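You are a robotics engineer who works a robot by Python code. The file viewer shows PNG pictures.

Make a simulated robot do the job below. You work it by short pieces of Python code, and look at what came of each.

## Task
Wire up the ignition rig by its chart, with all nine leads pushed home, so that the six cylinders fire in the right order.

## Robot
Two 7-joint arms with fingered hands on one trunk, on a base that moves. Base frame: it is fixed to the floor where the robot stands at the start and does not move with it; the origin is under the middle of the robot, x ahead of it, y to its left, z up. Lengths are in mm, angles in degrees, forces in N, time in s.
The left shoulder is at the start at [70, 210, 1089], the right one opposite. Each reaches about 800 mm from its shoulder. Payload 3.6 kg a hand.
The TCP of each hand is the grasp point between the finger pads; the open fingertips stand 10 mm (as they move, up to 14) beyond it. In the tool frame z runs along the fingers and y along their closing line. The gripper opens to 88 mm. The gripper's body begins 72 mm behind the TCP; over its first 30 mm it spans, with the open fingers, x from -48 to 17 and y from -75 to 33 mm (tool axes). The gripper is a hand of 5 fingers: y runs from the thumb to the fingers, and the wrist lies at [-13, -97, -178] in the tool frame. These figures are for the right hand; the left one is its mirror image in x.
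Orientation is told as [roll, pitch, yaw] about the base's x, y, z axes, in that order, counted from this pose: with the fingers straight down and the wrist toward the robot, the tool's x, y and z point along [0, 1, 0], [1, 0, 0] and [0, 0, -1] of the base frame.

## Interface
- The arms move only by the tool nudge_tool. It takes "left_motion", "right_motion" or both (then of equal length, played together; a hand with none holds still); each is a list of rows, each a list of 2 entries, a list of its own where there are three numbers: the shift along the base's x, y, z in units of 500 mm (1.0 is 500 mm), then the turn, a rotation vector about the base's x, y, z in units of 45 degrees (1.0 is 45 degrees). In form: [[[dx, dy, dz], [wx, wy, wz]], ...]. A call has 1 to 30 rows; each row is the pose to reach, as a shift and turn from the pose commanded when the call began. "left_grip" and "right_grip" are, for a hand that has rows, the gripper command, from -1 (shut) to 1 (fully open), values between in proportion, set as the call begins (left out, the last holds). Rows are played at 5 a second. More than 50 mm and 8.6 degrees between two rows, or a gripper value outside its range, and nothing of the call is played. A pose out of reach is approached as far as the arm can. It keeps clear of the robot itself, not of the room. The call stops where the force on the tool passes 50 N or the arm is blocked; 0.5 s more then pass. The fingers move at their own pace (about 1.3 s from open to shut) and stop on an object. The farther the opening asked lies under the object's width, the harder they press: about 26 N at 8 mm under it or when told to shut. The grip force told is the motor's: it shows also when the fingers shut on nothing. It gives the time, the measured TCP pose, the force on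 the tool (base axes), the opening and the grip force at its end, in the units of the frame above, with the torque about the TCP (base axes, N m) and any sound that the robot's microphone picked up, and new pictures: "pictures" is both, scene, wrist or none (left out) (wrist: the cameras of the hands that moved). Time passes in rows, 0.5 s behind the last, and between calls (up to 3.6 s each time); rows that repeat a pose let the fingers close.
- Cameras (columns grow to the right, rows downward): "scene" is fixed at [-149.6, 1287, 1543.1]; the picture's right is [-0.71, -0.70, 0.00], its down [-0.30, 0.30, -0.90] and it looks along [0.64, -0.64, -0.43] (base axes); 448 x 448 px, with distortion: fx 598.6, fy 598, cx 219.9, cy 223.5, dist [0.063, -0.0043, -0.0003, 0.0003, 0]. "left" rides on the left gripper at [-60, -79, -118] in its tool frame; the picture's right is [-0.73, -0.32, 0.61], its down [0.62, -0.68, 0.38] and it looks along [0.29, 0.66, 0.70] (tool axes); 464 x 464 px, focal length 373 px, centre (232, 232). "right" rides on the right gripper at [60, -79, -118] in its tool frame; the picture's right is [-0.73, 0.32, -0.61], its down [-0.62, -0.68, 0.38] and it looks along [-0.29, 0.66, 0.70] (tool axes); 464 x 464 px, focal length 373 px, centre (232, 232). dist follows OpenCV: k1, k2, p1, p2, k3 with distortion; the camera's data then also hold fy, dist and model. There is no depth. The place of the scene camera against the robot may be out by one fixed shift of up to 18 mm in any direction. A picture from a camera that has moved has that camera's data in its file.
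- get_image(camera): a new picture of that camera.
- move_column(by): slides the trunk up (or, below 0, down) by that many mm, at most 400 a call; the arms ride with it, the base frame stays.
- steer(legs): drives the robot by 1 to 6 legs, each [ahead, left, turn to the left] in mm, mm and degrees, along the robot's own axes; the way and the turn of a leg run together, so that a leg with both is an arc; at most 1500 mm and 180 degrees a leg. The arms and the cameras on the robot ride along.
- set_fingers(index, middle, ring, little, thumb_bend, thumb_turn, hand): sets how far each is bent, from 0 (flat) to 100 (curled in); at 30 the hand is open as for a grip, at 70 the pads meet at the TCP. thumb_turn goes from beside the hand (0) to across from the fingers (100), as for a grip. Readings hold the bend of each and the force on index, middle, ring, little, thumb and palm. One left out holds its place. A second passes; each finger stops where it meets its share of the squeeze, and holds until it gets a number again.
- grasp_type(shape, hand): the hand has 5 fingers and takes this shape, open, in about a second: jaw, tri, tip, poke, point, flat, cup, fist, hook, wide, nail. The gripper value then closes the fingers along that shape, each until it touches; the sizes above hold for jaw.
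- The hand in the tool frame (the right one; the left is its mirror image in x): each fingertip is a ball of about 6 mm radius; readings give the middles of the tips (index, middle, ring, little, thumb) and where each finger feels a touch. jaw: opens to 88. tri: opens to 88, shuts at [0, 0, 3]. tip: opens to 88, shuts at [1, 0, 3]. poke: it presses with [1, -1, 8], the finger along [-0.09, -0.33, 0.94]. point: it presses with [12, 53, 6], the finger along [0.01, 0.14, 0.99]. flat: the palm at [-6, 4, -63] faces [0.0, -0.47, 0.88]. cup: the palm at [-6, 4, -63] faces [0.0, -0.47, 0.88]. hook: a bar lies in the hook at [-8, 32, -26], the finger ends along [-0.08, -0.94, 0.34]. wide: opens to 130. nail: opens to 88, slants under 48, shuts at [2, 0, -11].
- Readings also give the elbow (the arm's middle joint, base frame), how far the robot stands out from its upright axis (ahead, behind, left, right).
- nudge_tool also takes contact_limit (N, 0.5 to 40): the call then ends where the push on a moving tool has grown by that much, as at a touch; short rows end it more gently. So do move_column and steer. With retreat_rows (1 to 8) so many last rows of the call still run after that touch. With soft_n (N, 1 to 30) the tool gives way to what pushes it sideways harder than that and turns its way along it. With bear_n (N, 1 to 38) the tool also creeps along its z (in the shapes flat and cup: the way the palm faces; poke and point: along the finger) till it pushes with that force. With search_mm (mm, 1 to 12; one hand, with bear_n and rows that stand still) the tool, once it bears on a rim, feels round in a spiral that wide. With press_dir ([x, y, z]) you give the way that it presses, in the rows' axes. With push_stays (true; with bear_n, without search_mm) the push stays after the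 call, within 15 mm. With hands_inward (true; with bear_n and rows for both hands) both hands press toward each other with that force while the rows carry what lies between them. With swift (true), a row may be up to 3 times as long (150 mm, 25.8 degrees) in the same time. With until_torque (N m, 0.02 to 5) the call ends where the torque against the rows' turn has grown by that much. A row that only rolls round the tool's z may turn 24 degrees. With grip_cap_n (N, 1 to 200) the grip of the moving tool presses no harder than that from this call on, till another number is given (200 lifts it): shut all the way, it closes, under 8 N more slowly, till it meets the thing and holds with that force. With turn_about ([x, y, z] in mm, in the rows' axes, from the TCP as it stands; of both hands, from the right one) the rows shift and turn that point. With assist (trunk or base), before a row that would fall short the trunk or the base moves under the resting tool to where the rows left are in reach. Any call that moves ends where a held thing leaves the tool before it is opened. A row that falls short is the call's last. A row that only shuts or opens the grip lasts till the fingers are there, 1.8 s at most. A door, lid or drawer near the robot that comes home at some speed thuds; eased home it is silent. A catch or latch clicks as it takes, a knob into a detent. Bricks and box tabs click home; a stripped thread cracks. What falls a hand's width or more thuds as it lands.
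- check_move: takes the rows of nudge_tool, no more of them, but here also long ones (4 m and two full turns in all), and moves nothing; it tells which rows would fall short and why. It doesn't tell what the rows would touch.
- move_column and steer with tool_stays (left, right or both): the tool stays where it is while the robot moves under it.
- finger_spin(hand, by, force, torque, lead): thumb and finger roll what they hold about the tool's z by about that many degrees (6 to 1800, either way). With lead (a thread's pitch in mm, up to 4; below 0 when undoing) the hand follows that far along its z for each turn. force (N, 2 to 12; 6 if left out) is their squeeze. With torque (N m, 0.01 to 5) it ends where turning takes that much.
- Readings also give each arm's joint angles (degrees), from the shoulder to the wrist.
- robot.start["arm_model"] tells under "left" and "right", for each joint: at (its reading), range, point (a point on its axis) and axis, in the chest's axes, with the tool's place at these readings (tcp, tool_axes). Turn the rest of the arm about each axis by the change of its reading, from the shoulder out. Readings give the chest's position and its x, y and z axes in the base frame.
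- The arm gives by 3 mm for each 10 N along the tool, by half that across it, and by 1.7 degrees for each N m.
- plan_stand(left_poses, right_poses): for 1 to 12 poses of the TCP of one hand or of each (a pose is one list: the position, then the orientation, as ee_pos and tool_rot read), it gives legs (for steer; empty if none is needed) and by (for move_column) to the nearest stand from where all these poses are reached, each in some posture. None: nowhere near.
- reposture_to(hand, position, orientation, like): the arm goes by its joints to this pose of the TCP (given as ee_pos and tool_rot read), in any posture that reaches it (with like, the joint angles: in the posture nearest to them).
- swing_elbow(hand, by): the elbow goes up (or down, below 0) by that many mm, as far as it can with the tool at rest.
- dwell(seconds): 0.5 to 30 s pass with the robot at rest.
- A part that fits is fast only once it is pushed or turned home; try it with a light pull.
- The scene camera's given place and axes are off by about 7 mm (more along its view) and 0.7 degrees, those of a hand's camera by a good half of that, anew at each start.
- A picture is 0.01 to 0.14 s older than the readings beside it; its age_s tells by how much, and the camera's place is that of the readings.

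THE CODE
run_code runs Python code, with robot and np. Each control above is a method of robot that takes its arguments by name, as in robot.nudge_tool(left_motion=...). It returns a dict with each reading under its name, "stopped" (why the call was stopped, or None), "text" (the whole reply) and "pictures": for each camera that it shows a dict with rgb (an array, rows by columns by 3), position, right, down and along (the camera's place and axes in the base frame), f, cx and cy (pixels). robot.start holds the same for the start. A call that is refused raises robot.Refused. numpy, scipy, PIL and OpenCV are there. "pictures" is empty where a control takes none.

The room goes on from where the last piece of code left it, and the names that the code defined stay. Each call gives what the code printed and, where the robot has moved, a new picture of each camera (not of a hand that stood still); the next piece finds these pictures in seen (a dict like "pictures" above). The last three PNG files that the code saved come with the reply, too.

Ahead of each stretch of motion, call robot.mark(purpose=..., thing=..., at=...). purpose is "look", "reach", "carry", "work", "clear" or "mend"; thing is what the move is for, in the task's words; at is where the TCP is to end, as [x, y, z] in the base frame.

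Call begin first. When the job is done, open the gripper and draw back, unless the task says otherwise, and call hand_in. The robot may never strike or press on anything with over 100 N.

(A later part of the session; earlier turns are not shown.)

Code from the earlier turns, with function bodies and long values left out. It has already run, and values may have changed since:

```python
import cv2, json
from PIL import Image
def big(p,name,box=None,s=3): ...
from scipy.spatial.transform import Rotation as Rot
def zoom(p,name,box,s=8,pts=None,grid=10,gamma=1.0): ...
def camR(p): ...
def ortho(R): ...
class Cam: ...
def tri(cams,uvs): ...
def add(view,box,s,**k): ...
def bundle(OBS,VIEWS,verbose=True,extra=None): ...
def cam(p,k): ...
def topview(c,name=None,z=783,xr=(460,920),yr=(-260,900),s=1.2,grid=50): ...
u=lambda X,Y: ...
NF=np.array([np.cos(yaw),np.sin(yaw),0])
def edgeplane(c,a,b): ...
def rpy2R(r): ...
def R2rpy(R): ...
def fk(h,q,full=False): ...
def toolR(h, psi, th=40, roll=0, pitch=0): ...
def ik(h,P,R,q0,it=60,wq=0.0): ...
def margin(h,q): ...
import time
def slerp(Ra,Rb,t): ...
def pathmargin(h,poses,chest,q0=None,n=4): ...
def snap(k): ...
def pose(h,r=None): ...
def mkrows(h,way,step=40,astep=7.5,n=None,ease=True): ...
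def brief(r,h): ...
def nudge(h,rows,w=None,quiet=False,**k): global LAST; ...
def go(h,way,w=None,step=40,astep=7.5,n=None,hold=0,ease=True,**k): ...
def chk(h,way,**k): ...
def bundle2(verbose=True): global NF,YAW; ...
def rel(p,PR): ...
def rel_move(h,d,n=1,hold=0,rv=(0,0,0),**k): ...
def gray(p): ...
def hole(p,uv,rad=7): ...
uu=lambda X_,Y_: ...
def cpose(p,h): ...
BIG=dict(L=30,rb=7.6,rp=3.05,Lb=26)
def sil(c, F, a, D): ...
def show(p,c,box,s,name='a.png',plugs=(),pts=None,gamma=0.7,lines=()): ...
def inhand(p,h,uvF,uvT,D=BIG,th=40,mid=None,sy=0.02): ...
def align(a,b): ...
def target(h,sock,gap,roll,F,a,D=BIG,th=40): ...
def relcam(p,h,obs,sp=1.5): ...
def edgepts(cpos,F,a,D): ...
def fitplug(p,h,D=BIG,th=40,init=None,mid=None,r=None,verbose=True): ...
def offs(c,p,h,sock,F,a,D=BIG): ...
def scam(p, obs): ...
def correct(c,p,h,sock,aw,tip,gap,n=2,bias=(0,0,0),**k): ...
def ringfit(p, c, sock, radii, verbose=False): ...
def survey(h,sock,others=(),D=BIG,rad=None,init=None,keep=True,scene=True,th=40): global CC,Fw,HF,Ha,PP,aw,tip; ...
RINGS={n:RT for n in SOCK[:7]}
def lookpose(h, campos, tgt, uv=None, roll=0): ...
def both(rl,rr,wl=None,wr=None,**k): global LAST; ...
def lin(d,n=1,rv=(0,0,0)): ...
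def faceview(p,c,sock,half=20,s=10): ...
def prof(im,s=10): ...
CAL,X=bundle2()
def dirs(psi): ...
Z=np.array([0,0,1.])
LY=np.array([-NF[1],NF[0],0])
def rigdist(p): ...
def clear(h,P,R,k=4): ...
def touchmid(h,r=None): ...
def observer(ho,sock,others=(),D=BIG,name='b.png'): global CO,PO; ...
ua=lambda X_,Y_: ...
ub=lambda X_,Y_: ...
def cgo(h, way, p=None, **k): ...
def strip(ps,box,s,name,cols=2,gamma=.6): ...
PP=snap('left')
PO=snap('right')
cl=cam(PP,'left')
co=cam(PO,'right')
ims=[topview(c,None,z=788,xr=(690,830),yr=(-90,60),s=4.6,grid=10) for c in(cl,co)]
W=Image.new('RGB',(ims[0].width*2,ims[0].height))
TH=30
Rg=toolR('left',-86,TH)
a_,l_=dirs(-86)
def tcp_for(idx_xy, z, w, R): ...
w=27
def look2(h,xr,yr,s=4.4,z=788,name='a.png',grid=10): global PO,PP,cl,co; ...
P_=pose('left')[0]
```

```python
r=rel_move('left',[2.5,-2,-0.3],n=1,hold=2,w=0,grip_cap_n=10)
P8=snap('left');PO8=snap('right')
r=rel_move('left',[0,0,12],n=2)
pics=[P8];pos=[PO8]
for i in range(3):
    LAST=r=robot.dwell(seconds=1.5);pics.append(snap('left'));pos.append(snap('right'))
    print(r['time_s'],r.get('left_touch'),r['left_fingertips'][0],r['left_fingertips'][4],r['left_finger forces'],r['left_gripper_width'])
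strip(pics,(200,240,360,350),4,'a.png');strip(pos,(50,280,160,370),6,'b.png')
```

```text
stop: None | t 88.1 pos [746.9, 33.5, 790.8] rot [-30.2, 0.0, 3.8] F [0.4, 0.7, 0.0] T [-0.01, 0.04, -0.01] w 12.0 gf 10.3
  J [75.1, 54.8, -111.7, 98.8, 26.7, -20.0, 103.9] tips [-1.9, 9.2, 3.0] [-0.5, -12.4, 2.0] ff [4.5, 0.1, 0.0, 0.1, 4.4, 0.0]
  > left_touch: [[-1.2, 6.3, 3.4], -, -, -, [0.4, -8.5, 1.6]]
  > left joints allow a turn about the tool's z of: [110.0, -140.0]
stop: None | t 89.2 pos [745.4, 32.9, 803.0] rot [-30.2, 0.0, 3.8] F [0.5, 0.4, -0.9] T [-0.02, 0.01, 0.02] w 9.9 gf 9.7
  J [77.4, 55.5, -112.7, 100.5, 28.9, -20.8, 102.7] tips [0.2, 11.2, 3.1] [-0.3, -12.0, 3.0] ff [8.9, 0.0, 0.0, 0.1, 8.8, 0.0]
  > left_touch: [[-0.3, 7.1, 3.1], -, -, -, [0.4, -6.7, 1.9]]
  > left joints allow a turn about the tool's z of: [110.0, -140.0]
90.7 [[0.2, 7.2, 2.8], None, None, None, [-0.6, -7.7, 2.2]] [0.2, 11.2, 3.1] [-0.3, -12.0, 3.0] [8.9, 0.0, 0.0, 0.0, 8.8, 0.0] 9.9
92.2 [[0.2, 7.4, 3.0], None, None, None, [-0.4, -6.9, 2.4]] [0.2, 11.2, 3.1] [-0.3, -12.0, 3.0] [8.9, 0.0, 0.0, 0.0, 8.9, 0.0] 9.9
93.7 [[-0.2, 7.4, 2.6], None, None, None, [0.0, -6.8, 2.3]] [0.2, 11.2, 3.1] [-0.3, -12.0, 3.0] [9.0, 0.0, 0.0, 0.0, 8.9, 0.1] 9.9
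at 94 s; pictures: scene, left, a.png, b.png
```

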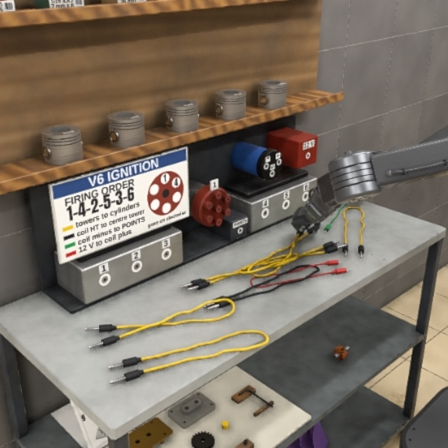

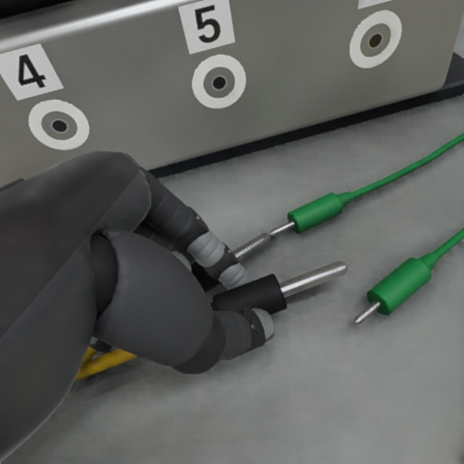

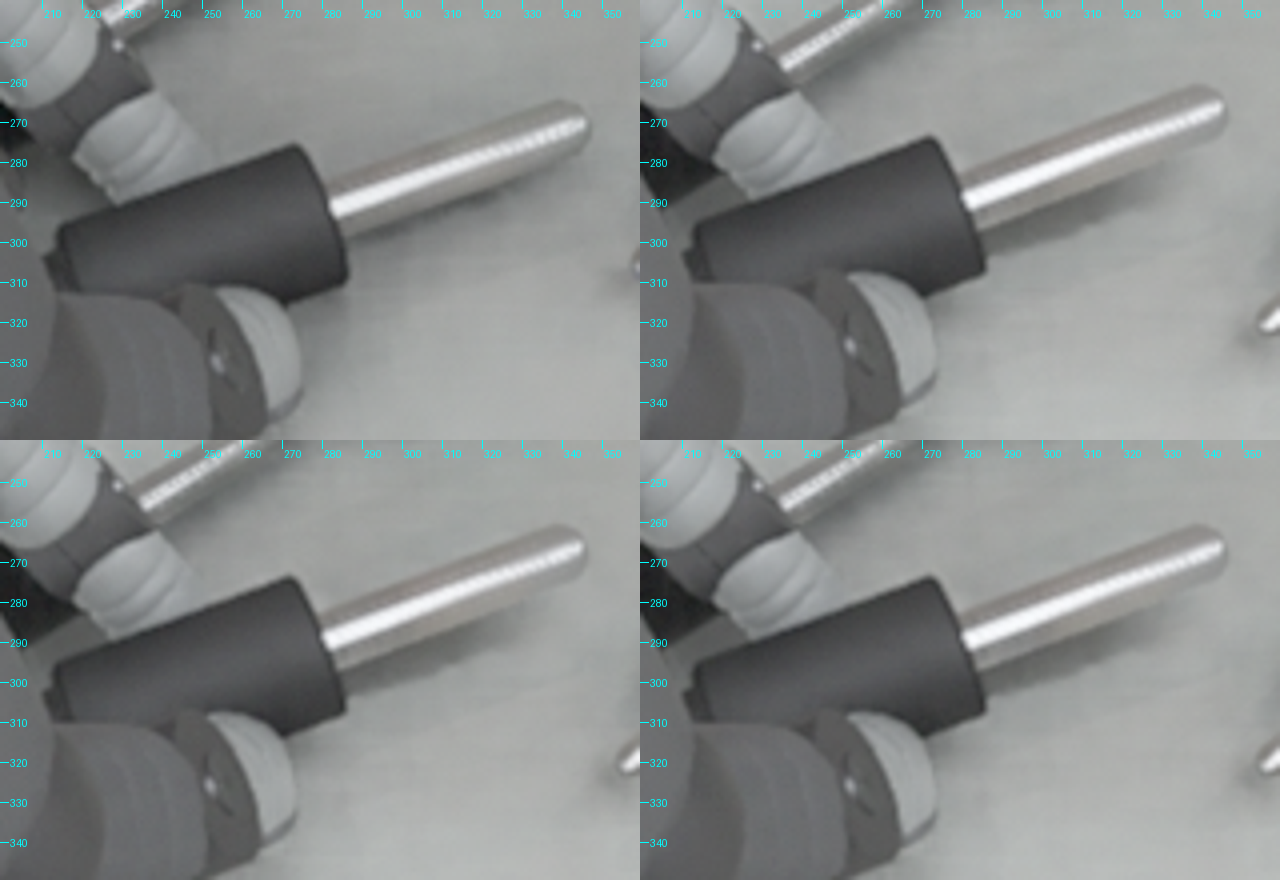

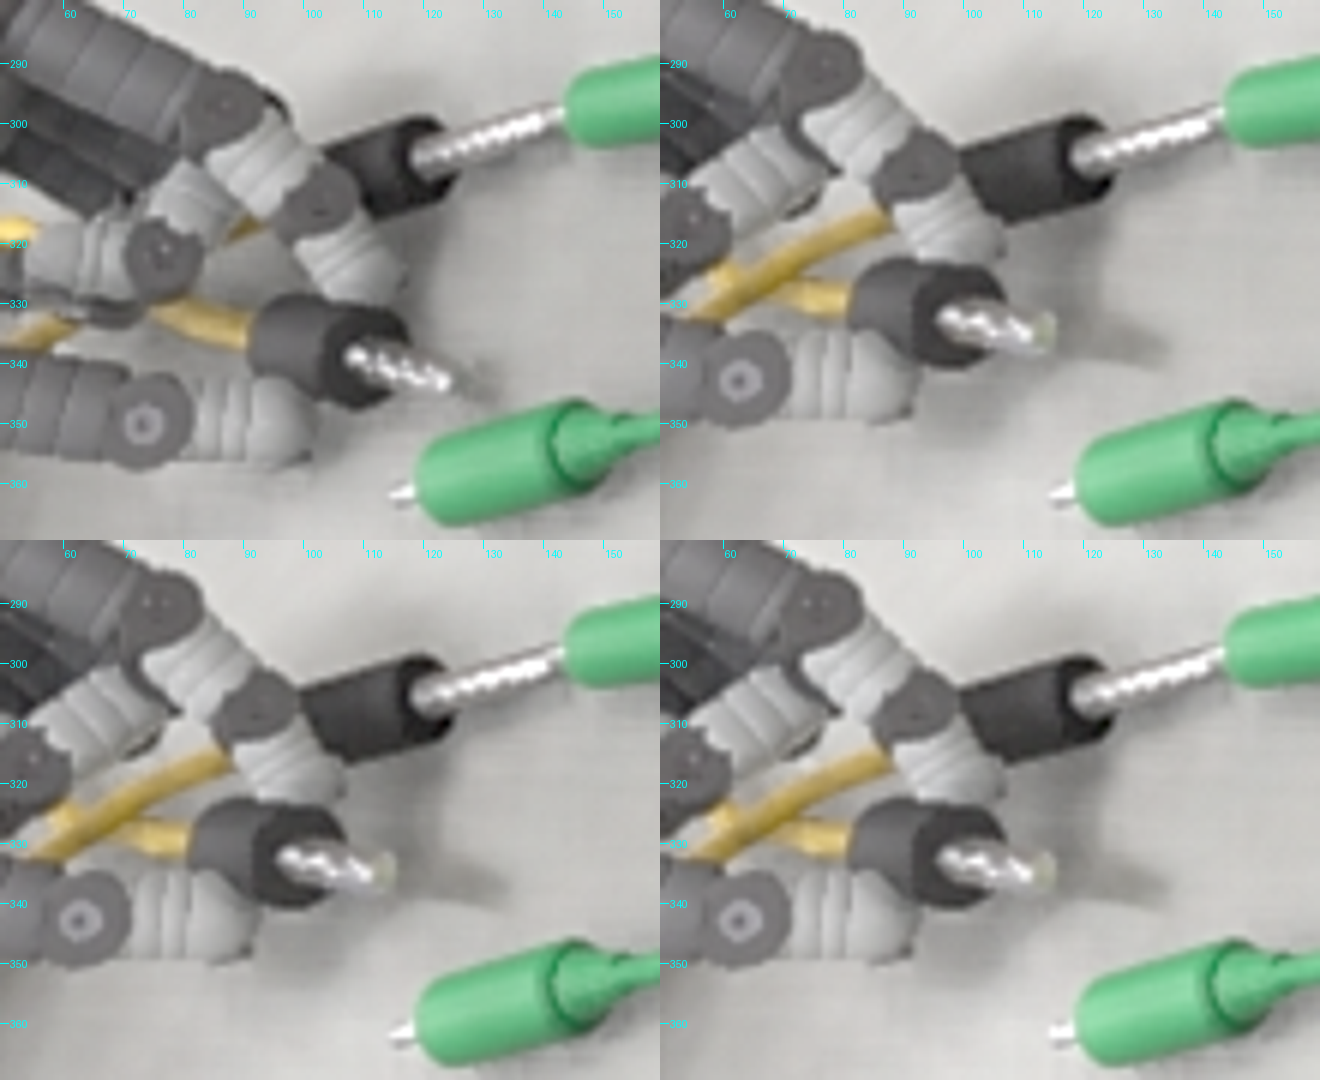

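```python
def shift_of(a,b,box):
    A=gray(a)[box[1]:box[3],box[0]:box[2]];B_=gray(b)[box[1]:box[3],box[0]:box[2]];M=np.eye(2,3,dtype=np.float32)
    cv2.findTransformECC(A,B_,M,cv2.MOTION_TRANSLATION);return M[:,2].round(2)
print('creep px',shift_of(pics[1],pics[3],(262,266,296,312)),shift_of(pics[1],pics[3],(320,252,355,282)))
def nrm(v): return v/np.linalg.norm(v,axis=-1,keepdims=True)
def edges_b(cpos,F,a,D,body=6):
    v=nrm(F-cpos);n=nrm(np.cross(a,v));m=np.cross(n,a);m=m*np.sign((m*v).sum(-1,keepdims=True))
    w=np.cross(v,n);w=w*np.sign((w*a).sum(-1,keepdims=True));L,rp,rb=D['L'],D['rp'],D['rb'];C=[];Nn=[];W=[]
    # columns: a, n, m, w
    for s in(1,-1):
        for t in np.linspace(min(4,L*.25),L-rp-.7,10): C.append([t,s*rp,0,0]);Nn.append([0,s,0,0]);W.append(1)
        for t in np.linspace(-1,-body,5): C.append([t,s*rb,0,0]);Nn.append([0,s,0,0]);W.append(1.2)
    for k in np.linspace(.7,np.pi-.7,6): C.append([L-rp,rp*np.cos(k),0,rp*np.sin(k)]);Nn.append([0,np.cos(k),0,np.sin(k)]);W.append(1.3)
    for k in list(np.linspace(.3,1.05,5))+list(np.pi-np.linspace(.3,1.05,5)): C.append([-.2,rb*np.cos(k),-rb*np.sin(k),0]);Nn.append([0,.3*np.cos(k),0,np.sin(k)]);W.append(1)
    sgn=np.sign((a*v).sum(-1,keepdims=True));Bm=np.stack([a,n,m*sgn,w],1)
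    return F[:,None]+np.array(C)@Bm,np.array(Nn,float)@Bm,np.array(W)
def prep(p):
    img=np.sqrt(np.asarray(p['rgb']).astype(np.float32)+8);return cv2.GaussianBlur(img,(0,0),1.1),cv2.GaussianBlur(img,(0,0),0.6)
def escore(c,im,d,F,a,D):
    Q,N,W=edges_b(c.pos,F,a,D);q=c.proj(Q);nn=nrm(c.proj(Q+N*.1)-q)*d
    A=(q+nn).astype(np.float32);B_=(q-nn).astype(np.float32)
    g=np.linalg.norm(cv2.remap(im,A[...,0],A[...,1],cv2.INTER_LINEAR)-cv2.remap(im,B_[...,0],B_[...,1],cv2.INTER_LINEAR),axis=-1)
    return (np.log1p(np.minimum(g,4)/0.6)*W).sum(-1)
RNG=np.random.default_rng(0)
def cem(f,mu,sd,its=10,n=500):
    mu=np.array(mu,float);C=np.diag(np.array(sd,float)**2);best=mu[None]
    for i in range(its):
        x=np.vstack([best,RNG.multivariate_normal(mu,C,n*(4 if i==0 else 1))]);s=f(x,i>=its//2);o=np.argsort(-s);e=x[o[:30]];best=x[o[:5]]
        wt=np.log(31)-np.log(np.arange(1,31));wt/=wt.sum();m2=wt@e;dd=e-(mu*0.3+m2*0.7);C=0.15*C+1.1*(dd.T*wt)@dd+1e-5*np.eye(len(mu));mu=m2
    return mu,f(mu[None],True)[0]
def dec_b(x,mid,sg):
    t,y=np.radians(x[:,3]),np.radians(x[:,4]);a=np.stack([sg*np.cos(t)*np.cos(y),np.sin(y),np.sin(t)*np.cos(y)],1)
    nn=np.stack([-sg*np.sin(t),0*t,np.cos(t)],1);return mid+a*x[:,:1]+np.array([0,1.,0])*x[:,1:2]+nn*x[:,2:3],a
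MID=np.array([0,0,2.5])
def fitplug(p,h,D=BIG,th=30,init=None,mid=None,c=None,ob=None,sd=None,verbose=True):
    # c: the hand camera registered to the rig; ob: (picture, camera) of the other hand
    c0=cam(p,h);c=c or c0;P,R=cpose(p,h);T=c.R@c0.R.T;P=c.pos+T@(P-c0.pos);R=T@R;sg=1 if h=='right' else -1
    mid=MID if mid is None else mid;I=prep(p);IO=prep(ob[0]) if ob else None
    def f(x,fine):
        F,a=dec_b(x,mid,sg);F=P+F@R.T;a=a@R.T
        s=escore(c,I[fine],0.9 if fine else 1.5,F,a,D)
        if ob: s=s+0.8*escore(ob[1],IO[1],0.8 if fine else 1.0,F,a,D)
        k=1.8 if ob else 1
        return s-0.5*((x[:,1]/(0.7*k))**2+(x[:,2]/(1.3*k))**2+((x[:,3]-th)/6)**2+(x[:,4]/4)**2)
    x,s=cem(f,init if init is not None else [13.5,0,0,th,0],sd or ([2,.7,1.3,5,4] if init is None else [.8,.6,1.2,3,3]))
    global XH;XH=x
    F,a=dec_b(x[None],mid,sg)
    if verbose: print('plug fit [behind,dy,dn,tilt,yaw]',x.round(1),'score %.1f'%s)
    return F[0],a[0]
t=time.time()
for k in range(2): HF,Ha=fitplug(pics[3],'left')
print(time.time()-t)
def regcam(p,h,socks,sp=1.5):
    c=cam(p,h);obs={};txt=''
    for n in socks:
        q0=c.proj(X[n])
        if not(8<q0[0]<456 and 8<q0[1]<456) or (X[n]-c.pos)@c.R[:,2]<20: continue
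        q,s=ringfit(p,c,n,RINGS[n]);txt+='%s %s %.2f; '%(n,(q-q0).round(1),s)
        if s>0.6: obs[n]=q
    print(h,txt,end='')
    if not obs: print();return c,obs
    c=relcam(p,h,obs,sp)
    if socks[0] in obs: d=obs[socks[0]]-c.proj(X[socks[0]]);c.cx+=d[0];c.cy+=d[1]
    return c,obs
def ringfit(p,c,sock,radii,rng=9):
    g=cv2.GaussianBlur(np.sqrt(np.asarray(p['rgb']).astype(np.float32)+8),(0,0),0.7).mean(2);t=np.linspace(0,2*np.pi,40,endpoint=False)
    dr=np.outer(np.cos(t),LY)+np.outer(np.sin(t),[0,0,1]);q=[];nn=[];sg=[]
    for rr,s in radii:
        a=c.proj(X[sock]+dr*rr);tg=np.roll(a,-1,0)-np.roll(a,1,0);b=nrm(np.stack([tg[:,1],-tg[:,0]],1));b*=np.sign((b*(a-a.mean(0))).sum(1))[:,None];q.append(a);nn.append(b);sg+=[s]*len(t)
    q=np.vstack(q);nn=np.vstack(nn)*.8;sg=np.array(sg);d=np.zeros(2)
    for R_,st in((rng,.75),(1,.2),(.25,.05)):
        k=np.arange(-R_,R_+1e-6,st);G=d+np.stack(np.meshgrid(k,k),-1).reshape(-1,2)
        A=(q+nn+G[:,None]).astype(np.float32);B_=(q-nn+G[:,None]).astype(np.float32)
        e=np.arcsinh(sg*(cv2.remap(g,A[...,0],A[...,1],cv2.INTER_LINEAR)-cv2.remap(g,B_[...,0],B_[...,1],cv2.INTER_LINEAR))/0.7).mean(1);d=G[np.argmax(e)]
    return c.proj(X[sock])+d,e.max()
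t=time.time()
c,obs=regcam(pics[3],'left',['S5','S4','S6']);co,obs2=regcam(pos[3],'right',['S5','S4','S6'],2.5)
HF,Ha=fitplug(pics[3],'left',c=c,ob=(pos[3],co),init=XH);print(time.time()-t)
Fw,aw,tip=offs(c,pics[3],'left','S5',HF,Ha)
show(pics[3],c,(230,240,370,330),7,'a.png',plugs=[(Fw,aw,BIG)]);show(pos[3],co,(70,305,135,360),12,'b.png',plugs=[(Fw,aw,BIG)])
```

```text
creep px [ 0.01 -0.01] [-0.02  0.01]
plug fit [behind,dy,dn,tilt,yaw] [14.2 -0.5  0.9 29.2 -0.7] score 79.2
plug fit [behind,dy,dn,tilt,yaw] [14.2 -0.6  0.8 29.3 -0.6] score 79.2
0.23201203346252441
left S5 [ 1.6 -1. ] 2.03; S4 [ 2.  -1.2] 1.99; S6 [ 1.8 -0.7] 1.92; cam shift [-0.3  0.9 -0.1] [-0.03  0.01  0.06] res 0.5
right S5 [0.7 0.4] 1.78; S4 [0.2 0.3] 1.66; S6 [1.4 0.9] 1.91; cam shift [1.  2.2 0.6] [-0.08 -0.    0.01] res 0.6
plug fit [behind,dy,dn,tilt,yaw] [13.9 -0.9  0.5 28.4 -1. ] score 146.6
0.38193583488464355
tip rel socket: in -111.0 left -25.6 up -36.4 | axis yaw -84.6 pitch 1.8
at 94 s; pictures: a.png, b.png
```

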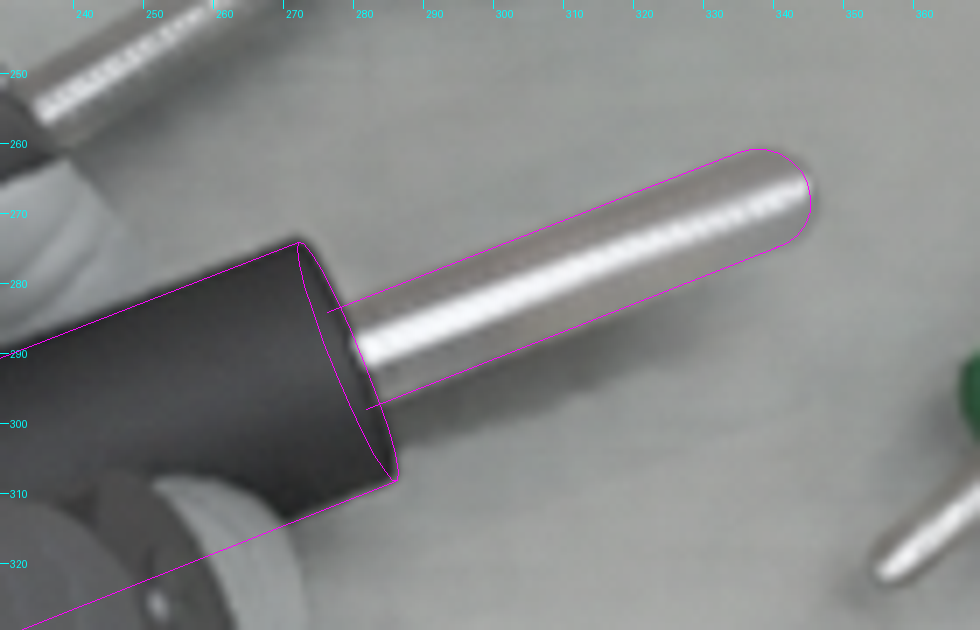

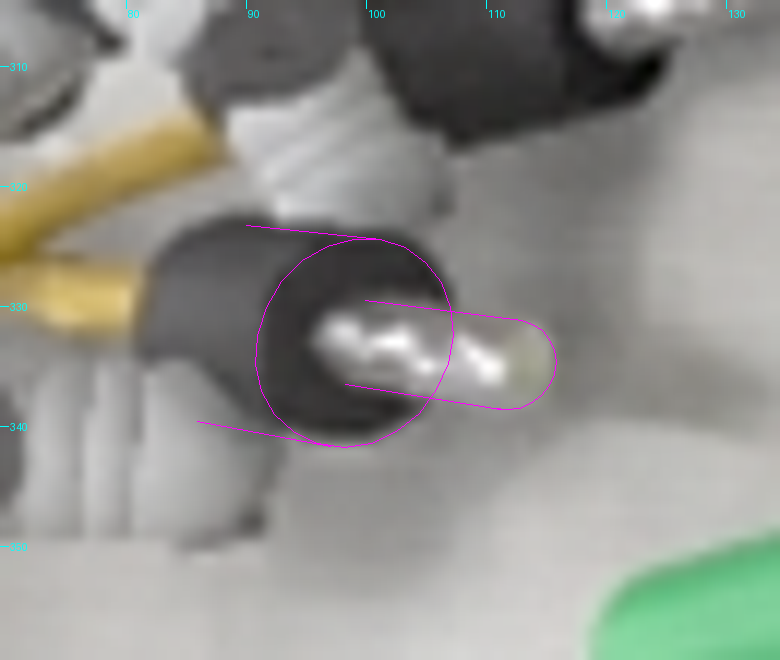

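```python
def survey(h,socks,D=BIG,th=30,useobs=True,draw=True,init=True):
    global PP,CC,PO,CO,Fw,aw,tip,HF,Ha,OB1,OB2
    ho='right' if h=='left' else 'left';sock=socks[0]
    PP=snap(h);PO=snap(ho) if useobs else None
    CC,OB1=regcam(PP,h,socks)
    if useobs: CO,OB2=regcam(PO,ho,socks,2.5)
    HF,Ha=fitplug(PP,h,D,th=th,c=CC,init=XH if init else None);Fw,aw,tip=offs(CC,PP,h,sock,HF,Ha,D)
    if useobs:
        HF,Ha=fitplug(PP,h,D,th=th,c=CC,ob=(PO,CO),init=XH);Fw,aw,tip=offs(CC,PP,h,sock,HF,Ha,D)
    if draw: drawsurvey(sock,D,useobs)
def drawsurvey(sock,D=BIG,useobs=True):
    q=CC.proj(tip-NF*10)
    a=show(PP,CC,(q[0]-85,q[1]-50,q[0]+85,q[1]+50),6,None,plugs=[(Fw,aw,D)],lines=[[X[sock],X[sock]-NF*60]],pts=[X[sock]])
    if useobs:
        q=CO.proj(tip-NF*10);hw=int(34*373/np.linalg.norm(tip-CO.pos)*1.1);bx=[round(q[0])-hw,round(q[1])-hw,round(q[0])+hw,round(q[1])+hw];s=255/hw
        b=show(PO,CO,bx,s,None,plugs=[(Fw,aw,D)],pts=[X[sock]],gamma=.8);b2=show(PO,CO,bx,s,None,gamma=.8)
        W=Image.new('RGB',(a.width,a.height+b.height));W.paste(a,(0,0));W.paste(b,(0,a.height));W.paste(b2,(b.width,a.height));a=W
    a.save('a.png')
Pt,Rt=target('left','S5',10,35,HF,Ha,th=TH);print(clear('left',Pt+NF*40,Rt))
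P_,R_=pose('left')
wayL=[(P_+[10,-3,25],slerp(R_,Rt,0.25)),(Pt-NF*10,slerp(R_,Rt,0.9)),(Pt,Rt)]
chk('left',wayL+[(Pt+NF*40,Rt)])
robot.mark(purpose='carry',thing='yellow lead, plug for cylinder 5',at=Pt.tolist())
r=cgo('left',wayL,step=15,astep=7)
survey('left',['S5','S4','S6'])
```

```text
[(1, 'cam', 'coil'), (12, 'pip1', 'bankR'), (21, 'th2', 'bankR'), (24, 'k1', 'bankR')]
every row is in reach
left fingertips at the last pose, as now bent (base frame): [[847.0, 19.0, 832.0], [817.0, 33.0, 874.0], [802.0, 30.0, 875.0], [791.0, 30.0, 874.0], [847.0, 1.0, 846.0]]
stop: None | t 97.0 pos [802.8, 14.7, 840.8] rot [-27.3, 34.5, 89.2] F [0.8, -0.1, -0.7] T [0.01, -0.01, -0.03] w 9.9 gf 9.5
  J [74.3, 39.8, -92.5, 92.2, 55.4, -70.4, 165.3] tips [-0.1, 11.2, 3.7] [-0.3, -10.7, 1.9] ff [9.8, 0.0, 0.1, 0.0, 9.6, 0.1]
  > left_touch: [[-0.1, 7.9, 3.3], -, -, -, [-0.3, -7.0, 2.7]]
  > left joints allow a turn about the tool's z of: [120.0, -30.0]
left S5 [-0.6  1.9] 1.58; S4 [-1.1  1.8] 1.56; cam shift [ 0.7  0.6 -0.1] [ 0.03 -0.01 -0.06] res 0.4
right S5 [0.7 0.3] 1.77; S4 [0.1 0.2] 1.56; S6 [1.3 0.8] 1.97; cam shift [0.9 2.1 0.6] [-0.09 -0.    0.02] res 0.7
plug fit [behind,dy,dn,tilt,yaw] [14.4 -0.3  0.5 32.6 -7.8] score 72.4
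tip rel socket: in -11.4 left -4.0 up -0.0 | axis yaw -7.9 pitch 0.2
plug fit [behind,dy,dn,tilt,yaw] [14.2 -0.1  1.1 30.9 -8.5] score 130.5
tip rel socket: in -11.6 left -3.9 up 0.7 | axis yaw -7.5 pitch 1.9
at 97 s; pictures: scene, left, a.png
```

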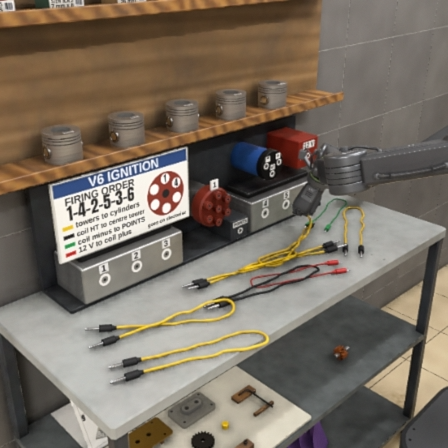

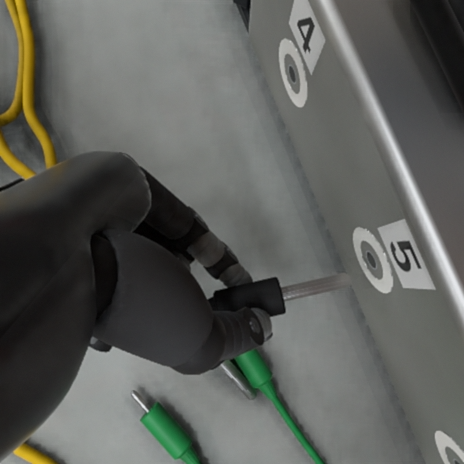

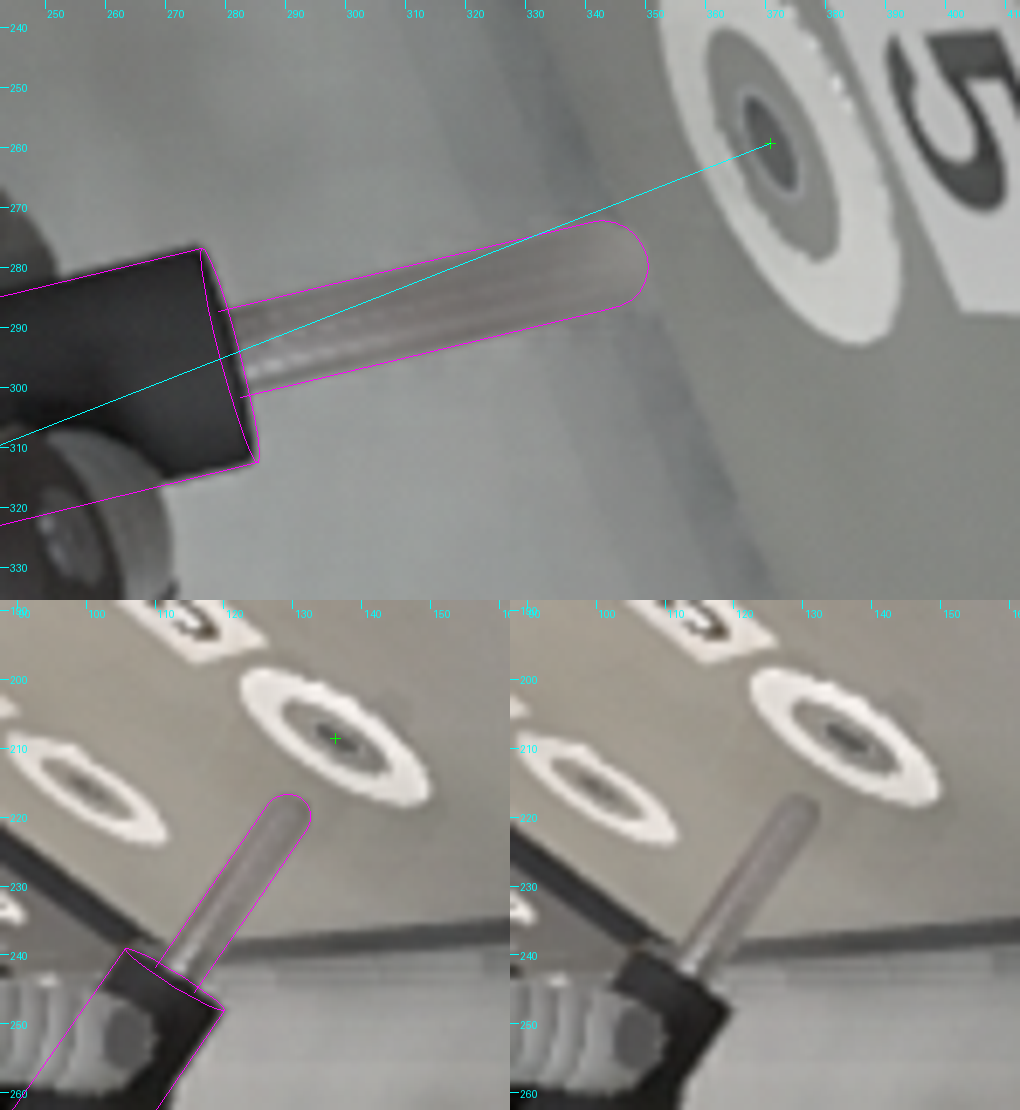

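```python
def corr(h,sock,gap,droll=0,rot=1.0,bias=(0,0,0),dry=False,n=2,**k):
    c0=cam(PP,h);P,R=cpose(PP,h);P=P+CC.pos-c0.pos
    Rc=Rot.from_rotvec(NF*np.radians(droll)*(1 if h=='right' else -1)).as_matrix()@Rot.from_rotvec(Rot.from_matrix(align(aw,NF)).as_rotvec()*rot).as_matrix()
    d=X[sock]+np.array(bias)-NF*gap-Rc@(tip-P)-P;rv=np.degrees(Rot.from_matrix(Rc).as_rotvec())
    n=max(n,int(np.ceil(np.linalg.norm(rv)/4)));print('shift',d.round(1),'turn',rv.round(1))
    if dry:
        print(clear(h,P+d+NF*(gap+30),Rc@R));print(robot.check_move(**{h+'_motion':lin(d,n,rv)+lin(d+NF*(gap+31),1,rv)})['text']);return
    return rel_move(h,d,n=n,rv=rv,**k)
corr('left','S5',2.5,droll=-4,dry=True)
robot.mark(purpose='carry',thing='yellow lead, plug for cylinder 5',at=(X['S5']-NF*48).tolist())
r=corr('left','S5',2.5,droll=-4)
survey('left',['S5','S4','S6'])
```

```text
shift [ 8.4 -2.6  0.9] turn [4.1 1.4 7.6]
[(8, 'cam', 'coil'), (17, 'pip1', 'bankR'), (18, 'th2', 'bankR'), (27, 'th1', 'bankR')]
every row is in reach
left fingertips at the last pose, as now bent (base frame): [[847.0, 18.0, 832.0], [816.0, 25.0, 877.0], [801.0, 21.0, 877.0], [791.0, 19.0, 877.0], [848.0, 0.0, 845.0]]
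shift [ 8.4 -2.6  0.9] turn [4.1 1.4 7.6]
stop: None | t 98.5 pos [812.3, 10.5, 840.4] rot [-25.9, 30.6, 97.4] F [0.3, -0.4, 0.4] T [0.0, 0.02, -0.07] w 9.9 gf 10.0
  J [75.1, 34.4, -92.6, 87.5, 55.0, -77.7, 171.3] tips [-0.1, 11.2, 3.7] [-0.5, -10.9, 1.6] ff [9.7, 0.1, 0.0, 0.0, 9.6, 0.0]
  > left_touch: [[-0.2, 7.9, 2.9], -, -, -, [-1.0, -6.7, 2.2]]
  > left joints allow a turn about the tool's z of: [140.0, -10.0]
left S5 [ 0.8 -0.1] 1.32; S4 [0.1 0.3] 1.48; cam shift [-0.3  0.1  0.2] [ 0.03  0.   -0.08] res 0.5
right S5 [0.7 0.4] 1.58; S4 [0.1 0.2] 1.64; S6 [1.3 0.8] 1.96; cam shift [1.  2.2 0.6] [-0.09 -0.    0.02] res 0.7
plug fit [behind,dy,dn,tilt,yaw] [14.4 -0.1  0.3 34.6 -9.6] score 70.3
tip rel socket: in -2.0 left -1.8 up -1.4 | axis yaw -2.9 pitch -2.5
plug fit [behind,dy,dn,tilt,yaw] [ 14.4   0.2   0.8  33.2 -10.3] score 130.5
tip rel socket: in -2.1 left -1.8 up -0.9 | axis yaw -2.9 pitch -1.0
at 99 s; pictures: scene, left, a.png
```

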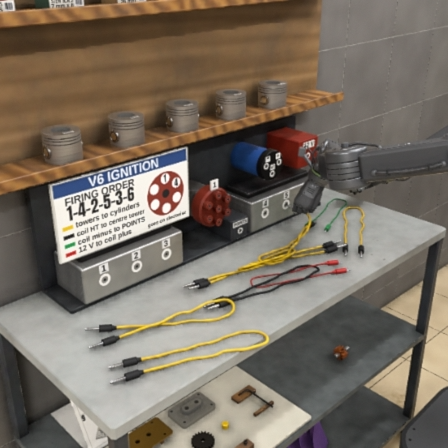

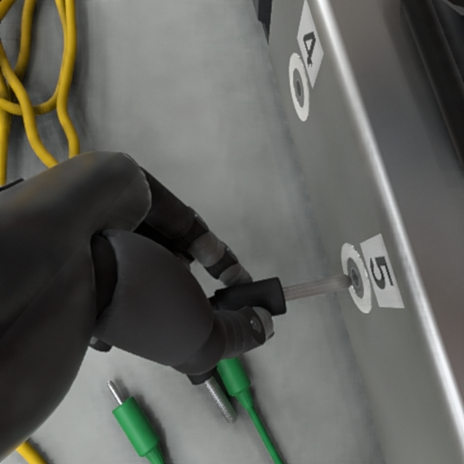

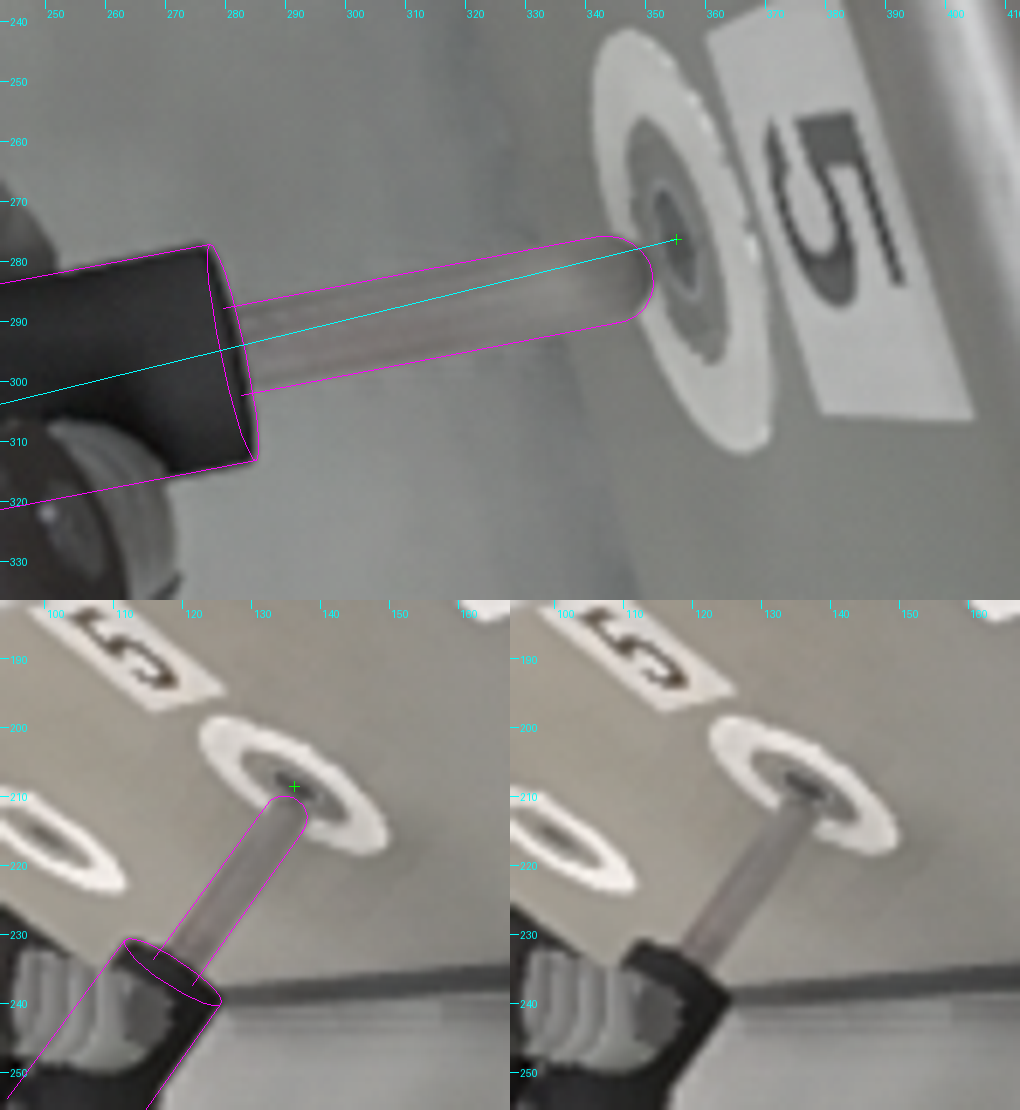

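```python
robot.mark(purpose='work',thing='yellow lead, push plug into cylinder 5',at=(X['S5']-NF*16).tolist())
r=corr('left','S5',1.2,rot=0,bias=LY*0.3,n=1)
survey('left',['S5','S4','S6'],draw=False)
d=tip-X['S5'];lat=d-NF*(d@NF)
print('lat',lat)
if np.linalg.norm(lat)<1.0:
    r=nudge('left',lin(-lat+NF*0.7,1)+[[((-lat+NF*k)/500).tolist(),[0,0,0]] for k in (2,3.5,5,7,9)],contact_limit=3)
    survey('left',['S5','S4','S6'],draw=False)
drawsurvey('S5')
```

```text
shift [1.  2.  0.9] turn [0. 0. 0.]
stop: None | t 99.4 pos [814.3, 14.9, 840.5] rot [-25.8, 30.7, 97.5] F [0.2, 0.6, 0.0] T [-0.02, -0.04, -0.04] w 10.7 gf 10.5
  J [75.1, 34.6, -92.4, 87.2, 55.1, -77.4, 170.8] tips [-0.1, 11.2, 3.7] [-0.5, -10.9, 1.6] ff [9.2, 0.1, 0.0, 0.0, 9.0, 0.1]
  > left_touch: [[-1.1, 8.3, 2.3], -, -, -, [-1.5, -7.5, 1.9]]
  > left joints allow a turn about the tool's z of: [140.0, -10.0]
left S5 [-0.4  2.1] 1.39; S4 [-0.4  1.8] 1.50; cam shift [0.4 0.7 0.1] [ 0.01 -0.01  0.01] res 0.0
right S5 [0.8 0.5] 1.57; S4 [0.2 0.2] 1.62; S6 [1.6 0.8] 1.97; cam shift [1.  2.4 0.7] [-0.09 -0.    0.01] res 0.7
plug fit [behind,dy,dn,tilt,yaw] [ 14.9  -0.2   0.1  30.6 -10.5] score 67.6
tip rel socket: in 0.2 left 1.6 up 1.8 | axis yaw -1.6 pitch 1.3
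plug fit [behind,dy,dn,tilt,yaw] [ 15.6   0.7   1.2  31.5 -10.8] score 121.7
tip rel socket: in 0.7 left 1.3 up -0.2 | axis yaw -2.3 pitch 0.7
lat [ 0.05238876  1.25853475 -0.1660834 ]
at 99 s; pictures: scene, a.png
```

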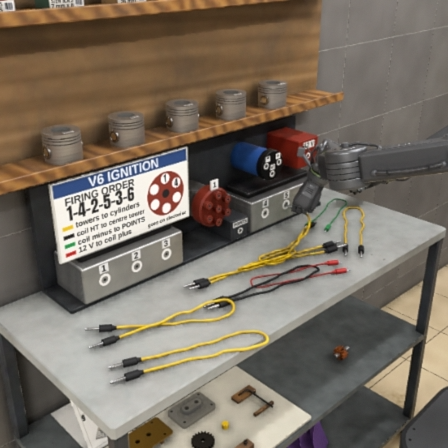

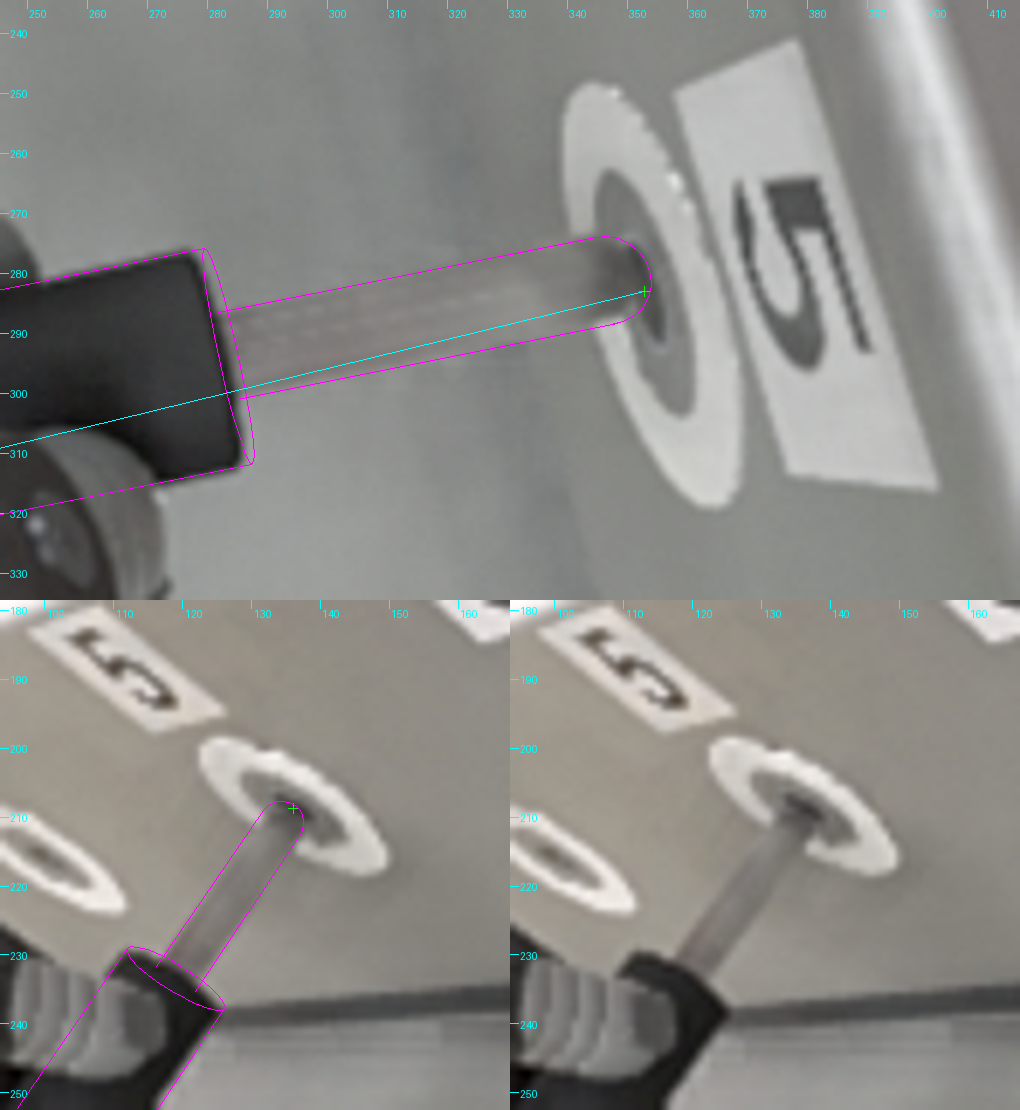

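```python
lat=LY*1.1+Z*0.2
r=nudge('left',lin(-lat,1)+[[((-lat+NF*k)/500).tolist(),[0,0,0]] for k in (1,2.5,4,6,8,10)],contact_limit=3)
survey('left',['S5','S4','S6'])
```

```text
stop: None | t 101.4 pos [823.5, 12.2, 841.0] rot [-25.8, 30.7, 97.5] F [-0.3, 0.4, -0.5] T [0.03, 0.0, -0.05] w 11.1 gf 9.4
  J [76.5, 33.2, -93.7, 84.5, 56.6, -76.4, 170.0] tips [-2.5, 11.0, 4.4] [-0.5, -10.9, 1.6] ff [9.8, 0.1, 0.0, 0.0, 8.9, 0.0]
  > left_touch: [[-0.6, 7.6, 2.5], -, -, -, [-2.6, -6.8, 1.4]]
  > left joints allow a turn about the tool's z of: [140.0, -10.0]
left S5 [-4.6  3.6] 1.14; S4 [-4.4  2.5] 1.43; cam shift [ 2.3  0.9 -0.5] [ 0.01 -0.04  0.  ] res 0.2
right S5 [0.8 0.6] 1.51; S4 [-0.1 -0.2] 1.29; S6 [1.4 0.9] 1.98; cam shift [1.2 2.5 0.8] [-0.15 -0.    0.05] res 1.4
plug fit [behind,dy,dn,tilt,yaw] [14.7 -0.1  0.1 37.4 -7. ] score 68.9
tip rel socket: in 9.1 left 0.2 up -4.0 | axis yaw -2.1 pitch -6.2
plug fit [behind,dy,dn,tilt,yaw] [14.1 -1.2 -1.2 35.6 -3.6] score 119.2
tip rel socket: in 8.7 left 2.9 up -2.4 | axis yaw 1.7 pitch -6.5
at 101 s; pictures: scene, left, a.png
```

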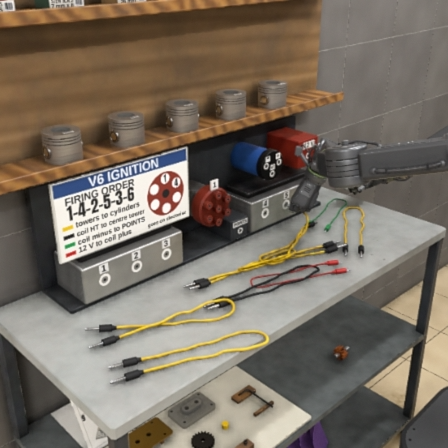

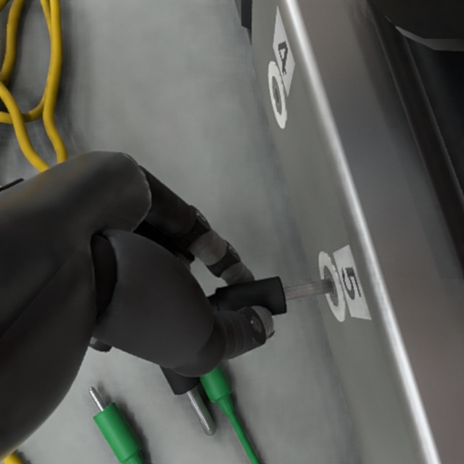

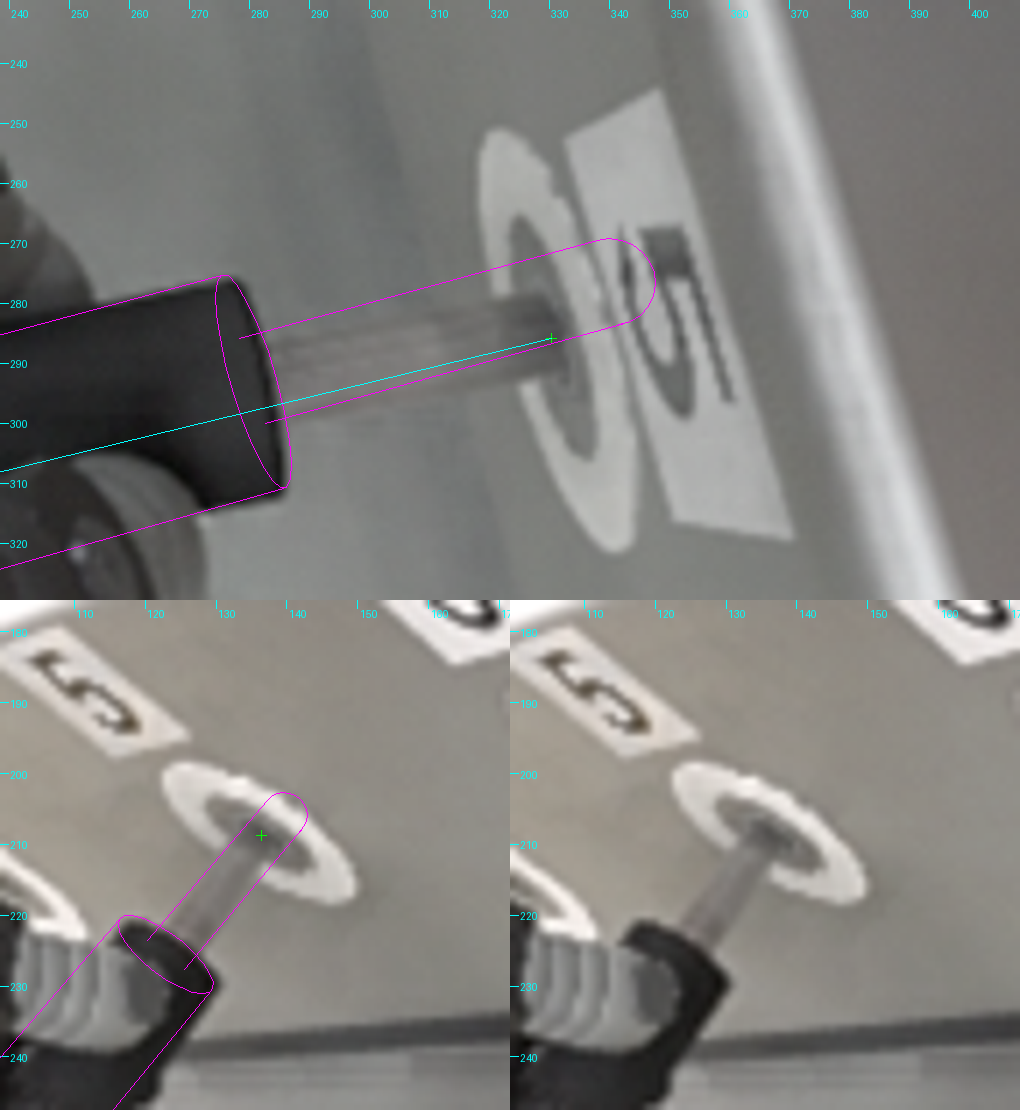

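```python
Pa=pose('left')[0]
r=rel_move('left',NF*26-LY*0.7,n=8,contact_limit=10)
print('went',(pose('left')[0]-Pa)@NF)
def seatview(h,sock,name='a.png'):
    global PP,PO
    ho='right' if h=='left' else 'left';PP=snap(h);PO=snap(ho);c=cam(PP,h);co=cam(PO,ho)
    q=c.proj(X[sock]-NF*8);a=zoom(PP,None,(q[0]-50,q[1]-50,q[0]+50,q[1]+50),6,gamma=.6)
    q=co.proj(X[sock]-NF*8);hw=int(np.clip(30*373/np.linalg.norm(X[sock]-co.pos),15,60));b=zoom(PO,None,[round(q[0])-hw,round(q[1])-hw,round(q[0])+hw,round(q[1])+hw],300/hw,gamma=.7)
    W=Image.new('RGB',(1200,600));W.paste(a,(0,0));W.paste(b,(600,0));W.save(name)
seatview('left','S5')
```

```text
stop: stopped in row 7 (left hand): the force on the tool changed by as much as was asked; the commanded pose now lies on the row's line, as far along as the tool got | t 103.4 pos [834.4, 10.5, 840.8] rot [-25.3, 30.4, 97.6] F [-4.3, 0.2, -0.2] T [0.02, -0.03, -0.06] w 8.9 gf 10.2
  J [76.3, 31.2, -92.9, 80.3, 57.3, -76.0, 167.4] tips [-2.5, 11.0, 4.4] [0.6, -11.2, 2.2] ff [9.3, 0.0, 0.0, 0.0, 9.3, 0.1]
  > left_touch: [[-1.5, 8.3, 2.8], -, -, -, [-0.6, -7.5, 3.9]]
  > left joints allow a turn about the tool's z of: [130.0, -20.0]
  > stopped in row 7 (left hand): the force on the tool changed by as much as was asked; the commanded pose now lies on the row's line, as far along as the tool got
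went 10.961272858052821
at 103 s; pictures: scene, left, a.png
```

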